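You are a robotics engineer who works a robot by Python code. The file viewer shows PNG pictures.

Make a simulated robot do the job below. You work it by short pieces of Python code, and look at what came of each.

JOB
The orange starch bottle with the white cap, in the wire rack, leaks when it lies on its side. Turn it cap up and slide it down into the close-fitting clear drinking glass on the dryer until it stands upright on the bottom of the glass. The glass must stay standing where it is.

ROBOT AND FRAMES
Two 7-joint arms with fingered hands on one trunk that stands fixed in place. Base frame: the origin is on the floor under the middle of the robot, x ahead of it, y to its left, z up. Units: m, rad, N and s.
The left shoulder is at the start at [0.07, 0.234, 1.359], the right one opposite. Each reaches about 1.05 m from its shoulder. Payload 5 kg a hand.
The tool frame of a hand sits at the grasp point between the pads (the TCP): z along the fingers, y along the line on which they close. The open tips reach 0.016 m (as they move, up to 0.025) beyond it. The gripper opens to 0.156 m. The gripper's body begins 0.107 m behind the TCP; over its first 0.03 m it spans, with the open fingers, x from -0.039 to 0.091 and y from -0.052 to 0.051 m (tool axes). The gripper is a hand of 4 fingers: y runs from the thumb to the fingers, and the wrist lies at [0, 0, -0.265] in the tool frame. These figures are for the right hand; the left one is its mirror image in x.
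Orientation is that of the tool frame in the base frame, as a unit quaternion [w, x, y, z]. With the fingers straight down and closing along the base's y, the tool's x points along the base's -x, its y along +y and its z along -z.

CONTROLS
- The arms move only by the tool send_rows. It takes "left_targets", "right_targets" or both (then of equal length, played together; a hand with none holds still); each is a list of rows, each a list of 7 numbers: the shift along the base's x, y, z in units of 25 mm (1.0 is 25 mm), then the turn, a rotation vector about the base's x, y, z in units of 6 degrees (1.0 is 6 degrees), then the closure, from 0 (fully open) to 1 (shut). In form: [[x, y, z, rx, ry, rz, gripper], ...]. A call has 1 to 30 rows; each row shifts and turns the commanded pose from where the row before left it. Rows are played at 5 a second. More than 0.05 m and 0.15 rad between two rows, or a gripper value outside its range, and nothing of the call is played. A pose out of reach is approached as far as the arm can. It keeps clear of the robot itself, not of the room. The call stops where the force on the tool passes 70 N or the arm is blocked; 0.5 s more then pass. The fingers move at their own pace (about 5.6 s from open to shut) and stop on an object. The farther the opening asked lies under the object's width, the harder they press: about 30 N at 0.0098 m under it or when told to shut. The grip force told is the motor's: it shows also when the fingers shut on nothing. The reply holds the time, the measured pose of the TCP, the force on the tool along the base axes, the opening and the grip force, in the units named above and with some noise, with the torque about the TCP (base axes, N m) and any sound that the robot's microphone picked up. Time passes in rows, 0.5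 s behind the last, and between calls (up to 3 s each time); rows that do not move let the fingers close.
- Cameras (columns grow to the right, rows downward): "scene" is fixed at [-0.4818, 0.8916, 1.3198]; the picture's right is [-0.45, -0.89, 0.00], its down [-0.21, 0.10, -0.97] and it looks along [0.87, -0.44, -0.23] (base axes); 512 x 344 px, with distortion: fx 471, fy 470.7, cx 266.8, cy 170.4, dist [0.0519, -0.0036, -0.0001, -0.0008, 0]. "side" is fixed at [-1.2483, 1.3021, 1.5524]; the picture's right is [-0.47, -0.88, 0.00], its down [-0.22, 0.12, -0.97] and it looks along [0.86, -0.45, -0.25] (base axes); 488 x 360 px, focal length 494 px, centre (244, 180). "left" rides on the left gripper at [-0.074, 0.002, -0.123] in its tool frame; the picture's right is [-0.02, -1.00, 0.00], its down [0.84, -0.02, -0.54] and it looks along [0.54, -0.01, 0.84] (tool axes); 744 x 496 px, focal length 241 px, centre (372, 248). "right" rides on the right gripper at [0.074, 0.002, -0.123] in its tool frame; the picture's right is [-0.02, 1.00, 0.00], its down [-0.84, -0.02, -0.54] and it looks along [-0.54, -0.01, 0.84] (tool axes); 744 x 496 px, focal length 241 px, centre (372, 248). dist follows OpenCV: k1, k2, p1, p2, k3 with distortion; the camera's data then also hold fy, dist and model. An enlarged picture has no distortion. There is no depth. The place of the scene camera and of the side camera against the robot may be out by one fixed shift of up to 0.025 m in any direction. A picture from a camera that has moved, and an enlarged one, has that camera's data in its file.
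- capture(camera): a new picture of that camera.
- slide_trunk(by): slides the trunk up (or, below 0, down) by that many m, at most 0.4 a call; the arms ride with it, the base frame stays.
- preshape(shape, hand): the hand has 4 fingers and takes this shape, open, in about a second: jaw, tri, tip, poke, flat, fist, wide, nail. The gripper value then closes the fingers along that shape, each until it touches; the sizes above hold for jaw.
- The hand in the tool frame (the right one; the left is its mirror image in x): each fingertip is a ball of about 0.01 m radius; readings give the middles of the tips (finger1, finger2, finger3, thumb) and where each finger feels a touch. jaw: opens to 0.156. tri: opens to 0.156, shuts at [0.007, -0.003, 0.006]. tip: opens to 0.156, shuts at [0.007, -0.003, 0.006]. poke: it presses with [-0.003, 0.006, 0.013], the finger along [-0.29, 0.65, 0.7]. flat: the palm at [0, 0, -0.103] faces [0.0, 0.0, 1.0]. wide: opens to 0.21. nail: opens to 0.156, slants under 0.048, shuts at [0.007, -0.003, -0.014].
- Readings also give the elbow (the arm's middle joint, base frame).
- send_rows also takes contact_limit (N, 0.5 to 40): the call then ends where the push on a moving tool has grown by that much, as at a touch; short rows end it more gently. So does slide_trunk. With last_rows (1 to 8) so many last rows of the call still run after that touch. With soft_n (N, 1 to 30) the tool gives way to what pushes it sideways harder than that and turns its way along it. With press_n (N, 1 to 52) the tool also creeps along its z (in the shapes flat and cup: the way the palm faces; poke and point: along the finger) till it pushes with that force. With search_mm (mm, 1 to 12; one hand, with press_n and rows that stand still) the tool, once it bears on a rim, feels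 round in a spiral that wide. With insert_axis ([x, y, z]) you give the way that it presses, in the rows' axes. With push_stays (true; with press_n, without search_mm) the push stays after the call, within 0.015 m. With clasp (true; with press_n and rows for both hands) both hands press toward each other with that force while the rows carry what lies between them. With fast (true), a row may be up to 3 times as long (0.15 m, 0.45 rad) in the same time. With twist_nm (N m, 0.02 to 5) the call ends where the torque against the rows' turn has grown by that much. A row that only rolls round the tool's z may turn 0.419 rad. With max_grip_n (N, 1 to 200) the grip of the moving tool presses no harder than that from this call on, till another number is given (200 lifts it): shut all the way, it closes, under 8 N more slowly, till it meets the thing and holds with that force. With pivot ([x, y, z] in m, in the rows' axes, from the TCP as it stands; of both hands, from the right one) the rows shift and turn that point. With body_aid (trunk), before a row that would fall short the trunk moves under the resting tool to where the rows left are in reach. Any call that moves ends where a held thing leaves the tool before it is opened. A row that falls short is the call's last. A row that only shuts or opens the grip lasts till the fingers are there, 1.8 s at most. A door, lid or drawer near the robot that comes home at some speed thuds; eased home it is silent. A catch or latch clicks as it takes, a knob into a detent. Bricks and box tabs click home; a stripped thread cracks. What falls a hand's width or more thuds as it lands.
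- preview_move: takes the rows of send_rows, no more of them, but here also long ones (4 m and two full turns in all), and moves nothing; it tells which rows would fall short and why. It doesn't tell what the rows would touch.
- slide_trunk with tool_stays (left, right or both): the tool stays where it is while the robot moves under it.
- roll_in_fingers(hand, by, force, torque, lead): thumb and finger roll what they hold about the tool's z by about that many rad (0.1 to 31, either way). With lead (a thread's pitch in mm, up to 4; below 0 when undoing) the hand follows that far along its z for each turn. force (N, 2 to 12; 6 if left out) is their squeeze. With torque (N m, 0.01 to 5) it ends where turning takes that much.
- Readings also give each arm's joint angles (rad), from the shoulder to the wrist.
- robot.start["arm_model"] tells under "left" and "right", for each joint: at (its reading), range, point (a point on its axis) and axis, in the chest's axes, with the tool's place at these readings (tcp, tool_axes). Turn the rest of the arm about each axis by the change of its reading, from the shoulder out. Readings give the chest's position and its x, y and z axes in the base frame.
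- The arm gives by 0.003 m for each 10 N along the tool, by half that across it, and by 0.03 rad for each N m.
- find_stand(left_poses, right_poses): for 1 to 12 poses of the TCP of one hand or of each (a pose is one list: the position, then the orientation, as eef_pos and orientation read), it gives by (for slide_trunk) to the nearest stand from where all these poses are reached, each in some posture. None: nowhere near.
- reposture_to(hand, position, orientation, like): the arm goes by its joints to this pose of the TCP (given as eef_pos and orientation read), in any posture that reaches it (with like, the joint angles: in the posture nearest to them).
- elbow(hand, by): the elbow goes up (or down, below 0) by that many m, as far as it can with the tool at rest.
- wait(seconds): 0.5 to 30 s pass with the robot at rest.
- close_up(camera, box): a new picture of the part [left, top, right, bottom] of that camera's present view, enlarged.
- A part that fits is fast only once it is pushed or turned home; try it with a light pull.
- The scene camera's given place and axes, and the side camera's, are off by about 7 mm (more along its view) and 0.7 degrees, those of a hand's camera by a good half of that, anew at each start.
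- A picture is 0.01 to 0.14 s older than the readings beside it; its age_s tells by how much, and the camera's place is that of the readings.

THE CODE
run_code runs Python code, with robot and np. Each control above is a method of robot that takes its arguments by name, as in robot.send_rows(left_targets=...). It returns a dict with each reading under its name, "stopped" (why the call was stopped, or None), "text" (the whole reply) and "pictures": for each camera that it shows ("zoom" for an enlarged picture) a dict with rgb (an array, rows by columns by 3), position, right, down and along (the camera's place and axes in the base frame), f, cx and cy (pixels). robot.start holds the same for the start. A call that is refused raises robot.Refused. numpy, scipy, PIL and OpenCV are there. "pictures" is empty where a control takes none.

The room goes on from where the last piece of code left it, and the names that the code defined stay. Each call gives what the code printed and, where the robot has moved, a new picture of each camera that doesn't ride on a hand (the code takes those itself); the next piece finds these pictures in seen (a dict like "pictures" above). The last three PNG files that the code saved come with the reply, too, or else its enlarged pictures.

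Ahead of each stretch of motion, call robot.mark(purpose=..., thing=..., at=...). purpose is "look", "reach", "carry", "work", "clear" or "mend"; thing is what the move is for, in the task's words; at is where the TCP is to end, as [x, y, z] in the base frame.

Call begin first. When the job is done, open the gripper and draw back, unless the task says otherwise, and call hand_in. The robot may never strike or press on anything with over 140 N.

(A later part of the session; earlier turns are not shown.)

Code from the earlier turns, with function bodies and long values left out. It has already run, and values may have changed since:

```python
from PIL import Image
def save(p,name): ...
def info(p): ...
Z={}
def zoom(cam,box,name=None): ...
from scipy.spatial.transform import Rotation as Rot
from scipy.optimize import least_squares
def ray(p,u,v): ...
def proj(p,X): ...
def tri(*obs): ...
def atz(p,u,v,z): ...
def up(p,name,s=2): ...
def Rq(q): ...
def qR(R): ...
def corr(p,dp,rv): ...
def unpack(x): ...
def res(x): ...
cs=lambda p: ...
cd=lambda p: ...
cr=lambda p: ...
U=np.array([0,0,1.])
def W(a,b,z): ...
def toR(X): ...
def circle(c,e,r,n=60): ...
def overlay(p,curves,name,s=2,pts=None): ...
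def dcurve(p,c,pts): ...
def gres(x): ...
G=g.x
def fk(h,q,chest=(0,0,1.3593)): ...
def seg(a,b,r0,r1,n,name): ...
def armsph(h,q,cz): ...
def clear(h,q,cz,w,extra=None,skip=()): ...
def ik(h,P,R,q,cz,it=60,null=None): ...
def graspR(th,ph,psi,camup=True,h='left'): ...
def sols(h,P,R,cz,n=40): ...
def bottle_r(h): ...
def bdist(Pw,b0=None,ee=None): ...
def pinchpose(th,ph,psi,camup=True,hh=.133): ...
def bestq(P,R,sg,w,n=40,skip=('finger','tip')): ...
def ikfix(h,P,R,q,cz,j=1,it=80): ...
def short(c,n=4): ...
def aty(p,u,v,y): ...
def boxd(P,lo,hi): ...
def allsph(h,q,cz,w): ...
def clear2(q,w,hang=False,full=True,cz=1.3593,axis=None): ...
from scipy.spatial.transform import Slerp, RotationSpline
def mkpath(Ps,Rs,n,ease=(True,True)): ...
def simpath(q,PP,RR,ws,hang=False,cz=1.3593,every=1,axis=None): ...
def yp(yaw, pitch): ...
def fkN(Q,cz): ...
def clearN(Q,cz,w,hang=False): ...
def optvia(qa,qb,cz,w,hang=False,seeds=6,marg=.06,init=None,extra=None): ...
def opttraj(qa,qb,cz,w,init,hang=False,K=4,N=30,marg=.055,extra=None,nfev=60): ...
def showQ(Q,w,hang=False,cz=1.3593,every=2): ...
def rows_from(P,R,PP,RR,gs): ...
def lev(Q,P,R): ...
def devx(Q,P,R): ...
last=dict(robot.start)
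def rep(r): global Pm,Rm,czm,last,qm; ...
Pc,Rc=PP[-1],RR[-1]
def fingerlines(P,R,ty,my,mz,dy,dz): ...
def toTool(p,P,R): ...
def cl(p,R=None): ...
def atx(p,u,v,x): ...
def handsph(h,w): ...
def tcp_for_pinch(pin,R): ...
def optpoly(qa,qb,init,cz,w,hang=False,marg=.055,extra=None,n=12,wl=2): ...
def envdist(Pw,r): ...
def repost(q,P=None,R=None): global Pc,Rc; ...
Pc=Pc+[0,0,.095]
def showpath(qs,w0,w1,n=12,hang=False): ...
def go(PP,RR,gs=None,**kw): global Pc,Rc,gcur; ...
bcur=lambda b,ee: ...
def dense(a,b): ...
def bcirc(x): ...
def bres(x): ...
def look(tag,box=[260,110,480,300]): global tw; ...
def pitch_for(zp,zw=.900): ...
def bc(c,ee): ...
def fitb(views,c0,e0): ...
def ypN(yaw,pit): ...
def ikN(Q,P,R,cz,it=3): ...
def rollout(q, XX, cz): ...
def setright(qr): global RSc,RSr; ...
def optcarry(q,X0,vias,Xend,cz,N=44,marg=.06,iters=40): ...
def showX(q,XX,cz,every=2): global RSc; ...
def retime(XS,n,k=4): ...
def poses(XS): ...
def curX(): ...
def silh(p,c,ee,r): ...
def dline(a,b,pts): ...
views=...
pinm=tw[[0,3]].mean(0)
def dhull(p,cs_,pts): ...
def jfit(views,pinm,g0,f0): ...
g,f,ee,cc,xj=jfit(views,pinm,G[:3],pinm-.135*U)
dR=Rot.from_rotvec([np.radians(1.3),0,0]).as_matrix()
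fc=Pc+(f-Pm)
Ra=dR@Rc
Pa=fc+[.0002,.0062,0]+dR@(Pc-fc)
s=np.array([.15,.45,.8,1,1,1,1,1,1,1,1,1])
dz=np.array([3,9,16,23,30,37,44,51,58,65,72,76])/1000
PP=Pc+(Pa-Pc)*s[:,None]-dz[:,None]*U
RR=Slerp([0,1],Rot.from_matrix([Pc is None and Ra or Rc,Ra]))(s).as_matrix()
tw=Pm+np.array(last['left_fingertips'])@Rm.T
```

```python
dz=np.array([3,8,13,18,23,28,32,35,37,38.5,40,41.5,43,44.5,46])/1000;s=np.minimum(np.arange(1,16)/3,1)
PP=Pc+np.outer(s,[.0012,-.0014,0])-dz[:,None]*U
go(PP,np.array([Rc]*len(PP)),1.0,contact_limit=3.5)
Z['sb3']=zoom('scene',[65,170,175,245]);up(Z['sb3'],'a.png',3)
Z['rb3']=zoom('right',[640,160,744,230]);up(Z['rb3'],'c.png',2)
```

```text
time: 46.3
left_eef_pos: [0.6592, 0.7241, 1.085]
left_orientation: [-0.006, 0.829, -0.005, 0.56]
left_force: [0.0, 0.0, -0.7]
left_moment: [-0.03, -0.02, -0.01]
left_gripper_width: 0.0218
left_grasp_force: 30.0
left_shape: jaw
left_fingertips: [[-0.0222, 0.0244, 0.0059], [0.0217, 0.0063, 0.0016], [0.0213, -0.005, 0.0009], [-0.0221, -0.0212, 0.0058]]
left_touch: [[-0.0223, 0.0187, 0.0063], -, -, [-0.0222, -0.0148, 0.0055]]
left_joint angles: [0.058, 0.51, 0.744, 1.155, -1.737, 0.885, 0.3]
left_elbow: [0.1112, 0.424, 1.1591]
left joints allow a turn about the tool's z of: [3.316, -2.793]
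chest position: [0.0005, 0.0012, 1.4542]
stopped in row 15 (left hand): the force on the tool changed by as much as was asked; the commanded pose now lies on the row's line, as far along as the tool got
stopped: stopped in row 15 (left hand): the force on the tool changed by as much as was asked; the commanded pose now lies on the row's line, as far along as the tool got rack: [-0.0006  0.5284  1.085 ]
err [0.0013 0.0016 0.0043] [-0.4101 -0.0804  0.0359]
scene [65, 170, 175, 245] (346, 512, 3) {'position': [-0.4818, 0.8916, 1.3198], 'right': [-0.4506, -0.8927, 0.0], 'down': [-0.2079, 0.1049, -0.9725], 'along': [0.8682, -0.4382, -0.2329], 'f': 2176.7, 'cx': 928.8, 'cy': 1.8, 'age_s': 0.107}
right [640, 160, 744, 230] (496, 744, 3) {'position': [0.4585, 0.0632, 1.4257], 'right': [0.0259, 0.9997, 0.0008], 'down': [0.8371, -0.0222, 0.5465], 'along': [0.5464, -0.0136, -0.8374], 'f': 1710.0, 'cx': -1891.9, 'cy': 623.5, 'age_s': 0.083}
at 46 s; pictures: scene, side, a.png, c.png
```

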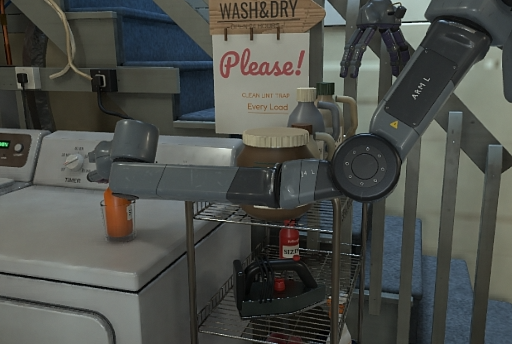

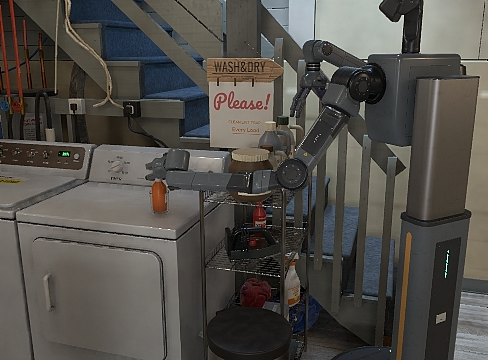

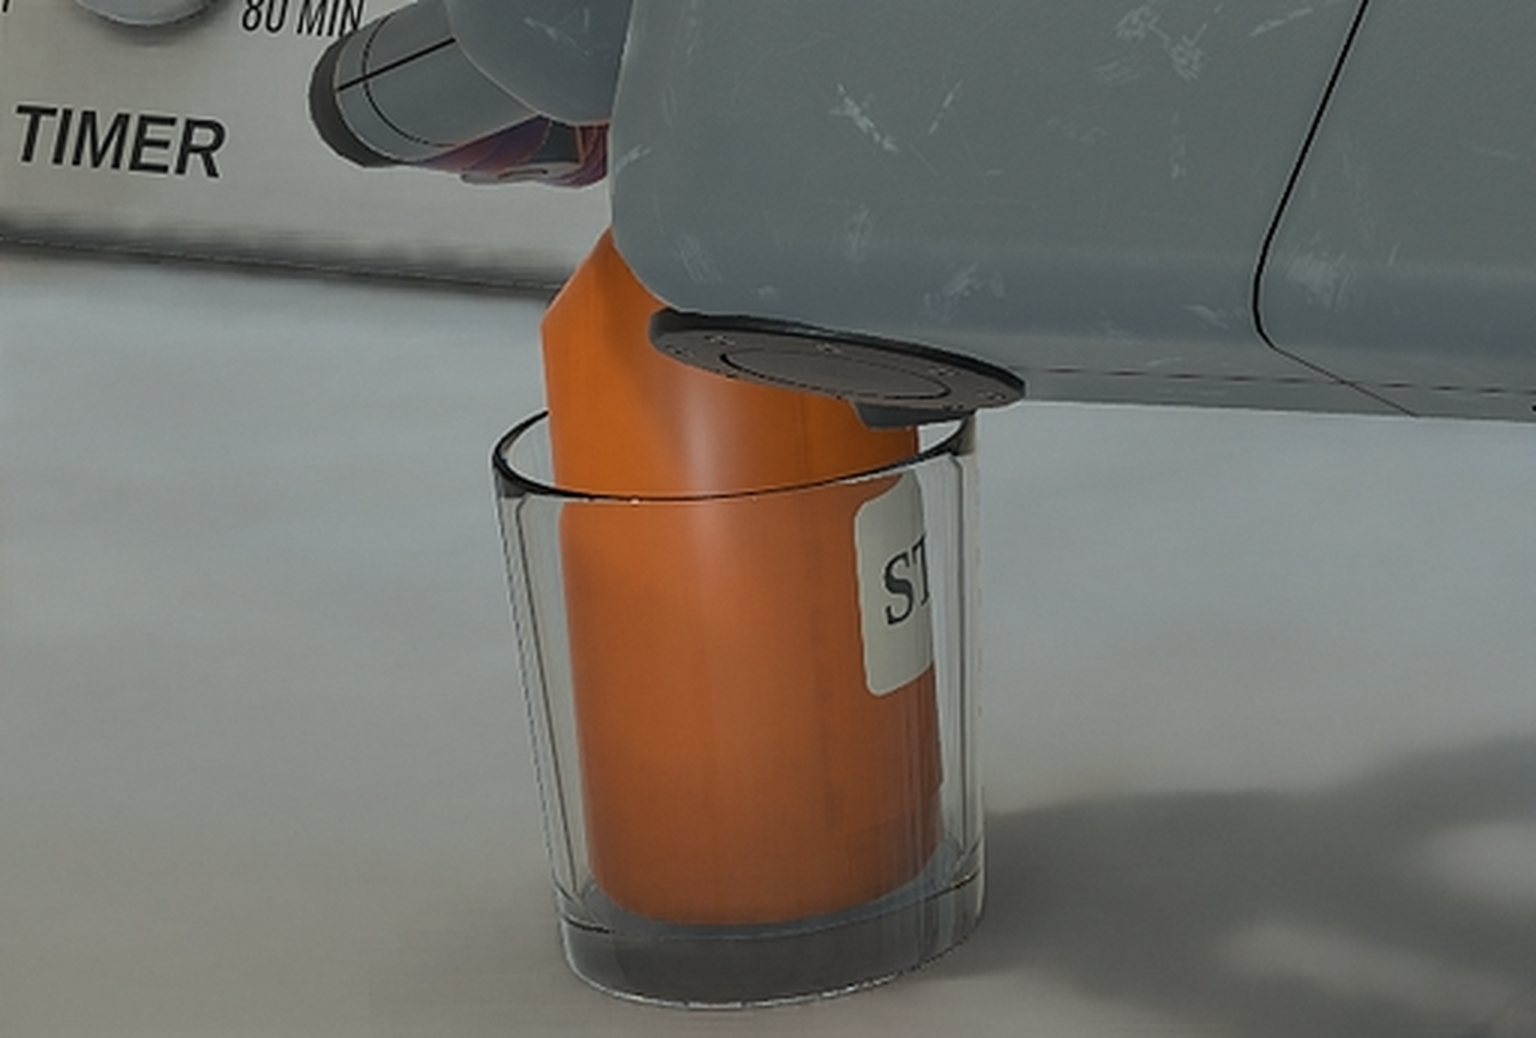

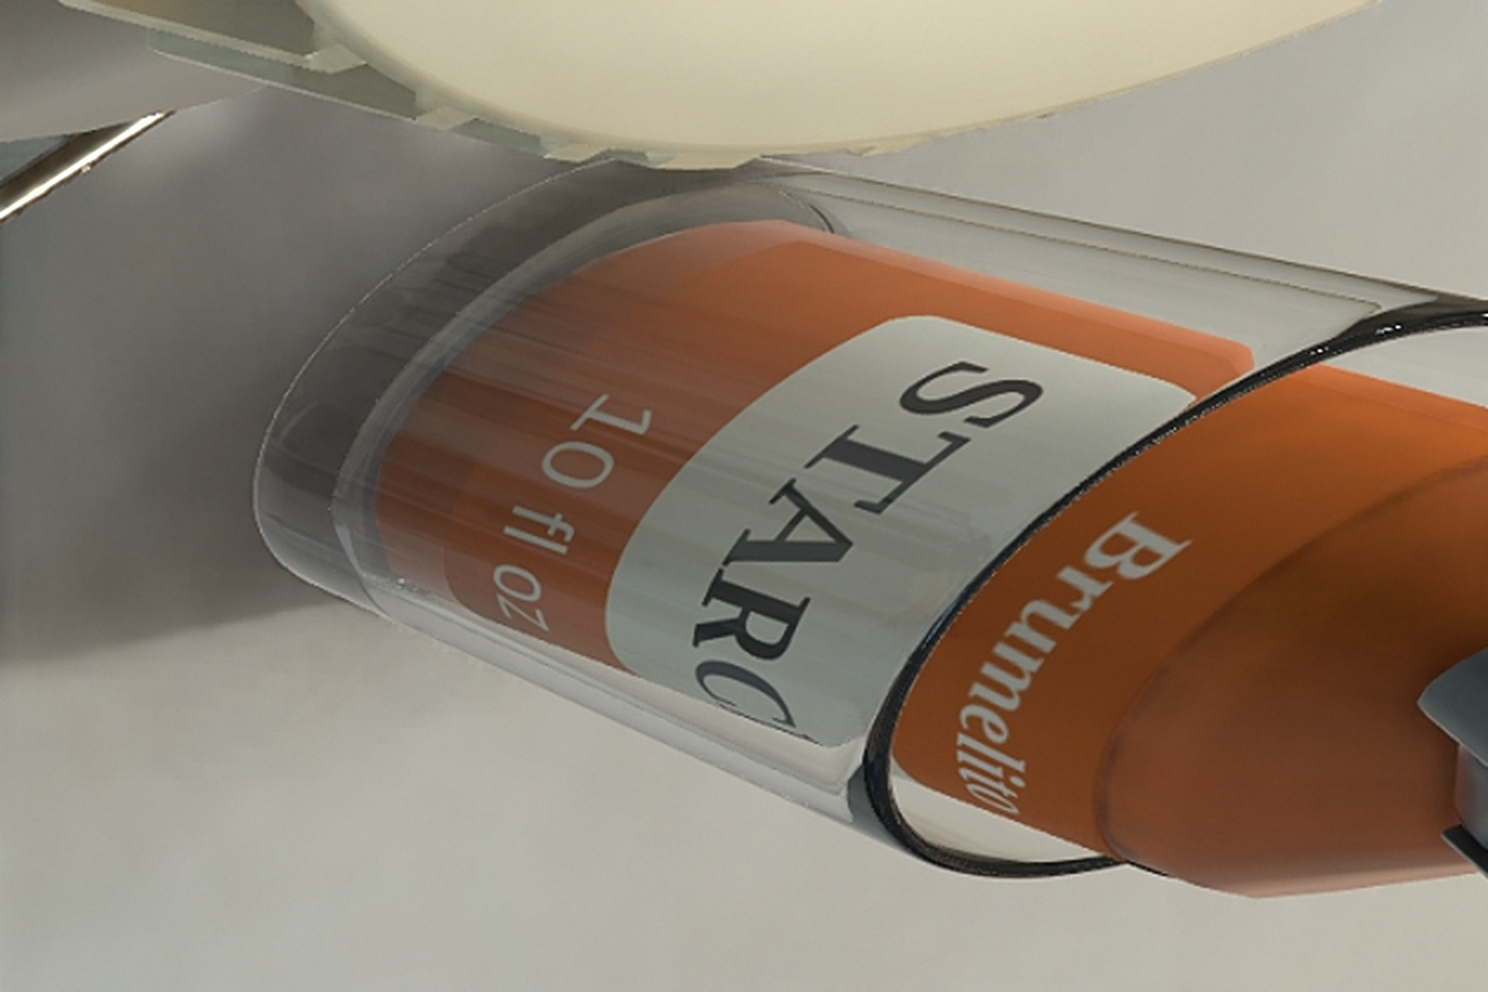

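```python
Pe=Pc+[-.09,.01,.15]
PP,RR=mkpath([Pc,Pc+[-.02,0,.05],Pe],[Rc]*3,14);qq=simpath(qm,PP,RR,.156,cz=czm,every=0);dmin=clearN(qq,czm,.156)[0].min();print(dmin)
robot.mark(purpose='clear',thing='orange starch bottle',at=Pe.tolist())
r=go(Pc[None],Rc[None],[.6])
if dmin>.03 and r['left_gripper_width']>.045 and 'left_touch' not in r:
    go(PP,RR,np.linspace(.5,0,14))
Z['sf1']=zoom('scene',[55,160,185,248]);up(Z['sf1'],'a.png',2)
Z['sg2']=zoom('scene',[78,188,158,248])
Image.fromarray(np.hstack([Z['sg']['rgb'],Z['sg2']['rgb']]).astype(np.uint8)).save('b.png')
Z['dr3']=zoom('side',[170,130,390,360]);Image.fromarray(np.hstack([Z['dr']['rgb'],Z['dr3']['rgb']]).astype(np.uint8)).resize((1464,540)).save('c.png')
```

```text
0.07000299758877405
time: 47.9
left_eef_pos: [0.6584, 0.7226, 1.0855]
left_orientation: [-0.007, 0.829, -0.006, 0.56]
left_force: [0.1, 0.1, 0.5]
left_mean force: [-0.02, 0.2, -0.11]
left_moment: [0.04, 0.0, 0.01]
left_gripper_width: 0.0624
left_grasp_force: 0.0
left_shape: jaw
left_fingertips: [[-0.0223, 0.0413, 0.007], [0.0221, 0.0394, 0.0061], [0.0219, -0.0399, 0.0063], [-0.0217, -0.041, 0.0056]]
left_joint angles: [0.058, 0.511, 0.745, 1.155, -1.738, 0.885, 0.3]
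left_elbow: [0.1112, 0.424, 1.1591]
left joints allow a turn about the tool's z of: [3.316, -2.793]
chest position: [0.0002, 0.0008, 1.4543]
stopped: None rack: [-0.0001  0.5268  1.0855]
err [-0.0008 -0.0015  0.0005] [ 0.159   0.0001 -0.0308]
time: 51.2
left_eef_pos: [0.5696, 0.7321, 1.2346]
left_orientation: [-0.007, 0.829, -0.005, 0.56]
left_force: [0.0, 0.3, -0.5]
left_moment: [-0.01, 0.04, -0.02]
left_gripper_width: 0.1553
left_grasp_force: 0.1
left_shape: jaw
left_fingertips: [[-0.0222, 0.0871, 0.0066], [0.0224, 0.0878, 0.0053], [0.0224, -0.0878, 0.0074], [-0.0215, -0.0878, 0.0061]]
left_joint angles: [-0.18, 0.602, 0.963, 1.515, -1.733, 1.073, 0.621]
left_elbow: [0.0409, 0.454, 1.1813]
left joints allow a turn about the tool's z of: [3.491, -2.443]
chest position: [0.0001, 0.0009, 1.4539]
stopped: None rack: [-0.0697  0.4707  1.2346]
err [ 0.0004 -0.002  -0.0004] [ 0.0949 -0.0006  0.0641]
scene [55, 160, 185, 248] (346, 512, 3) {'position': [-0.4818, 0.8916, 1.3198], 'right': [-0.4506, -0.8927, 0.0], 'down': [-0.2079, 0.1049, -0.9725], 'along': [0.8682, -0.4382, -0.2329], 'f': 1853.4, 'cx': 828.4, 'cy': 40.9, 'age_s': 0.08}
scene [78, 188, 158, 248] (346, 512, 3) {'position': [-0.4818, 0.8916, 1.3198], 'right': [-0.4506, -0.8927, 0.0], 'down': [-0.2079, 0.1049, -0.9725], 'along': [0.8682, -0.4382, -0.2329], 'f': 2720.2, 'cx': 1108.9, 'cy': -101.1, 'age_s': 0.08}
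side [170, 130, 390, 360] (360, 488, 3) {'position': [-1.2483, 1.3021, 1.5524], 'right': [-0.4659, -0.8848, 0.0], 'down': [-0.2208, 0.1162, -0.9684], 'along': [0.8569, -0.4512, -0.2495], 'f': 774.1, 'cx': 187.7, 'cy': 78.3, 'age_s': 0.079}
at 51 s; pictures: scene, side, a.png, b.png, c.png
```

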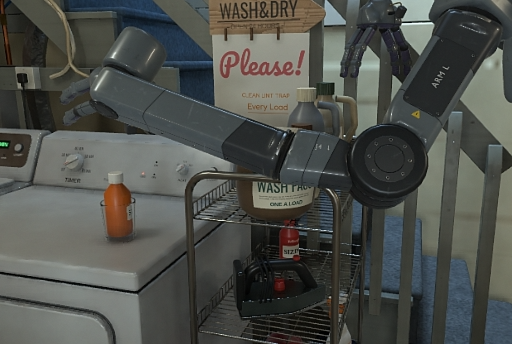

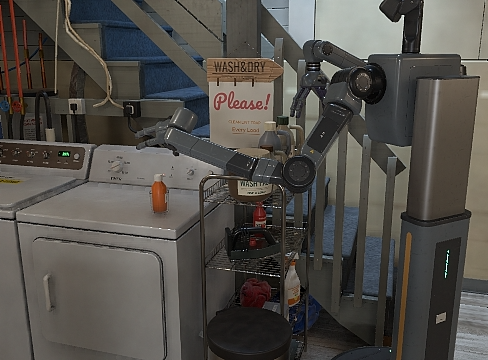

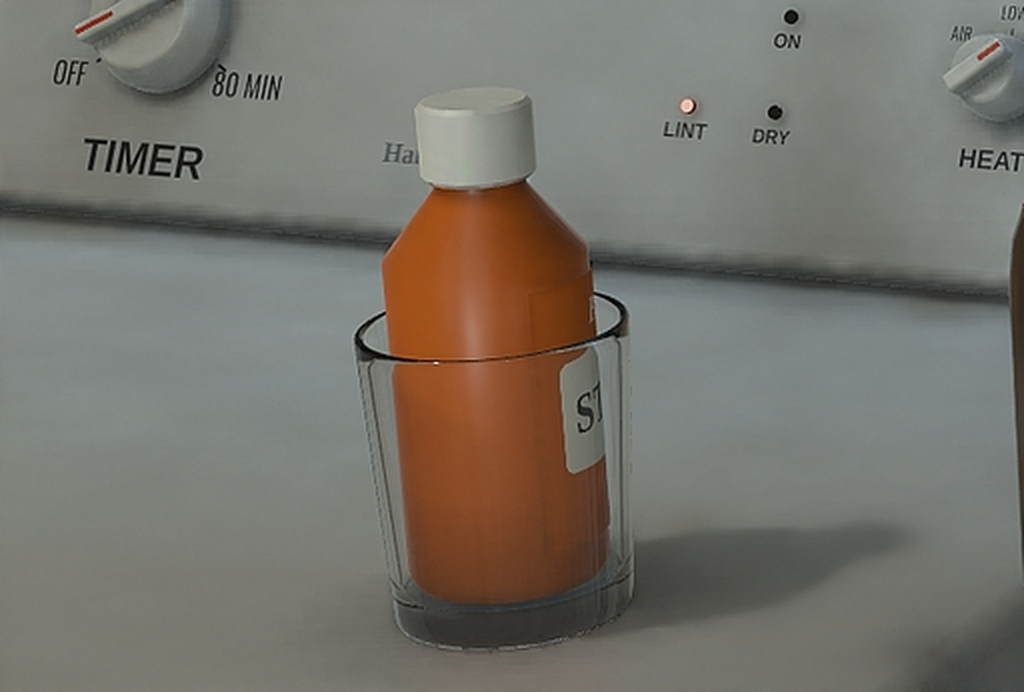

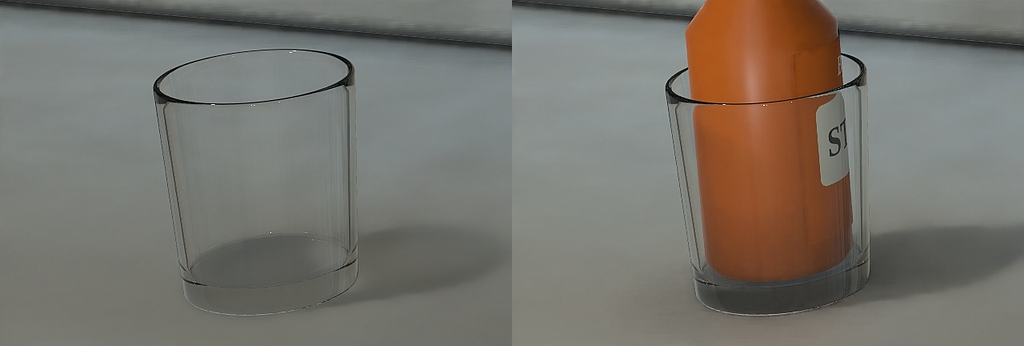

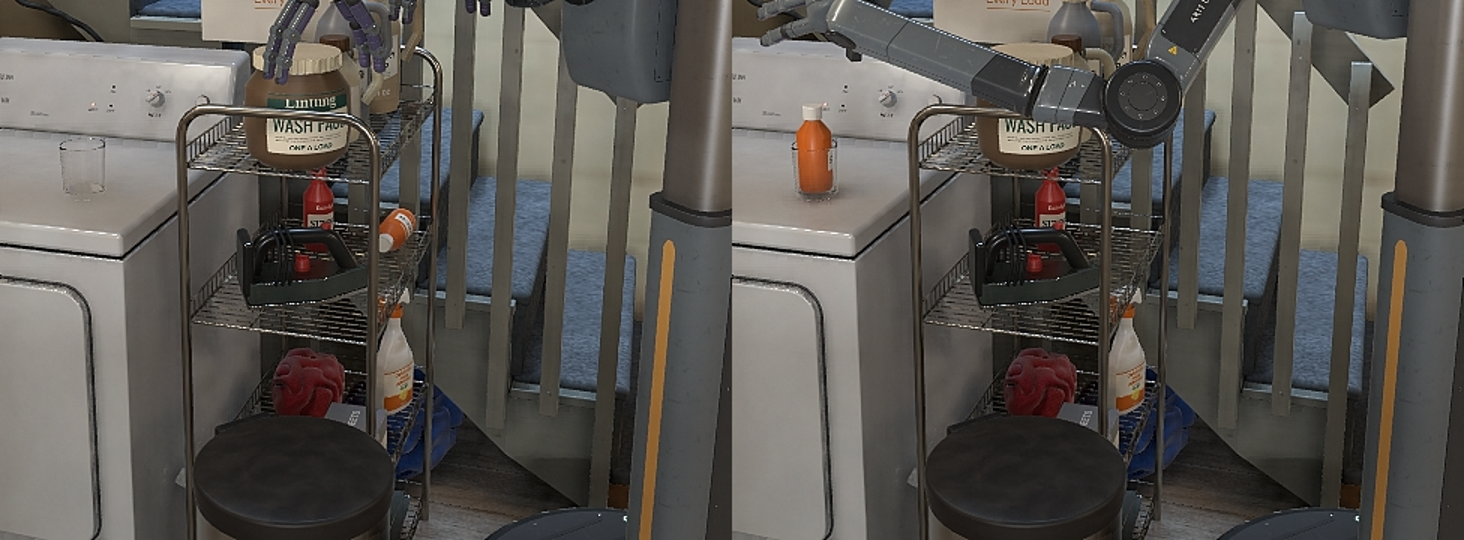

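Request:
hand_in()

```text
Handed in.
```

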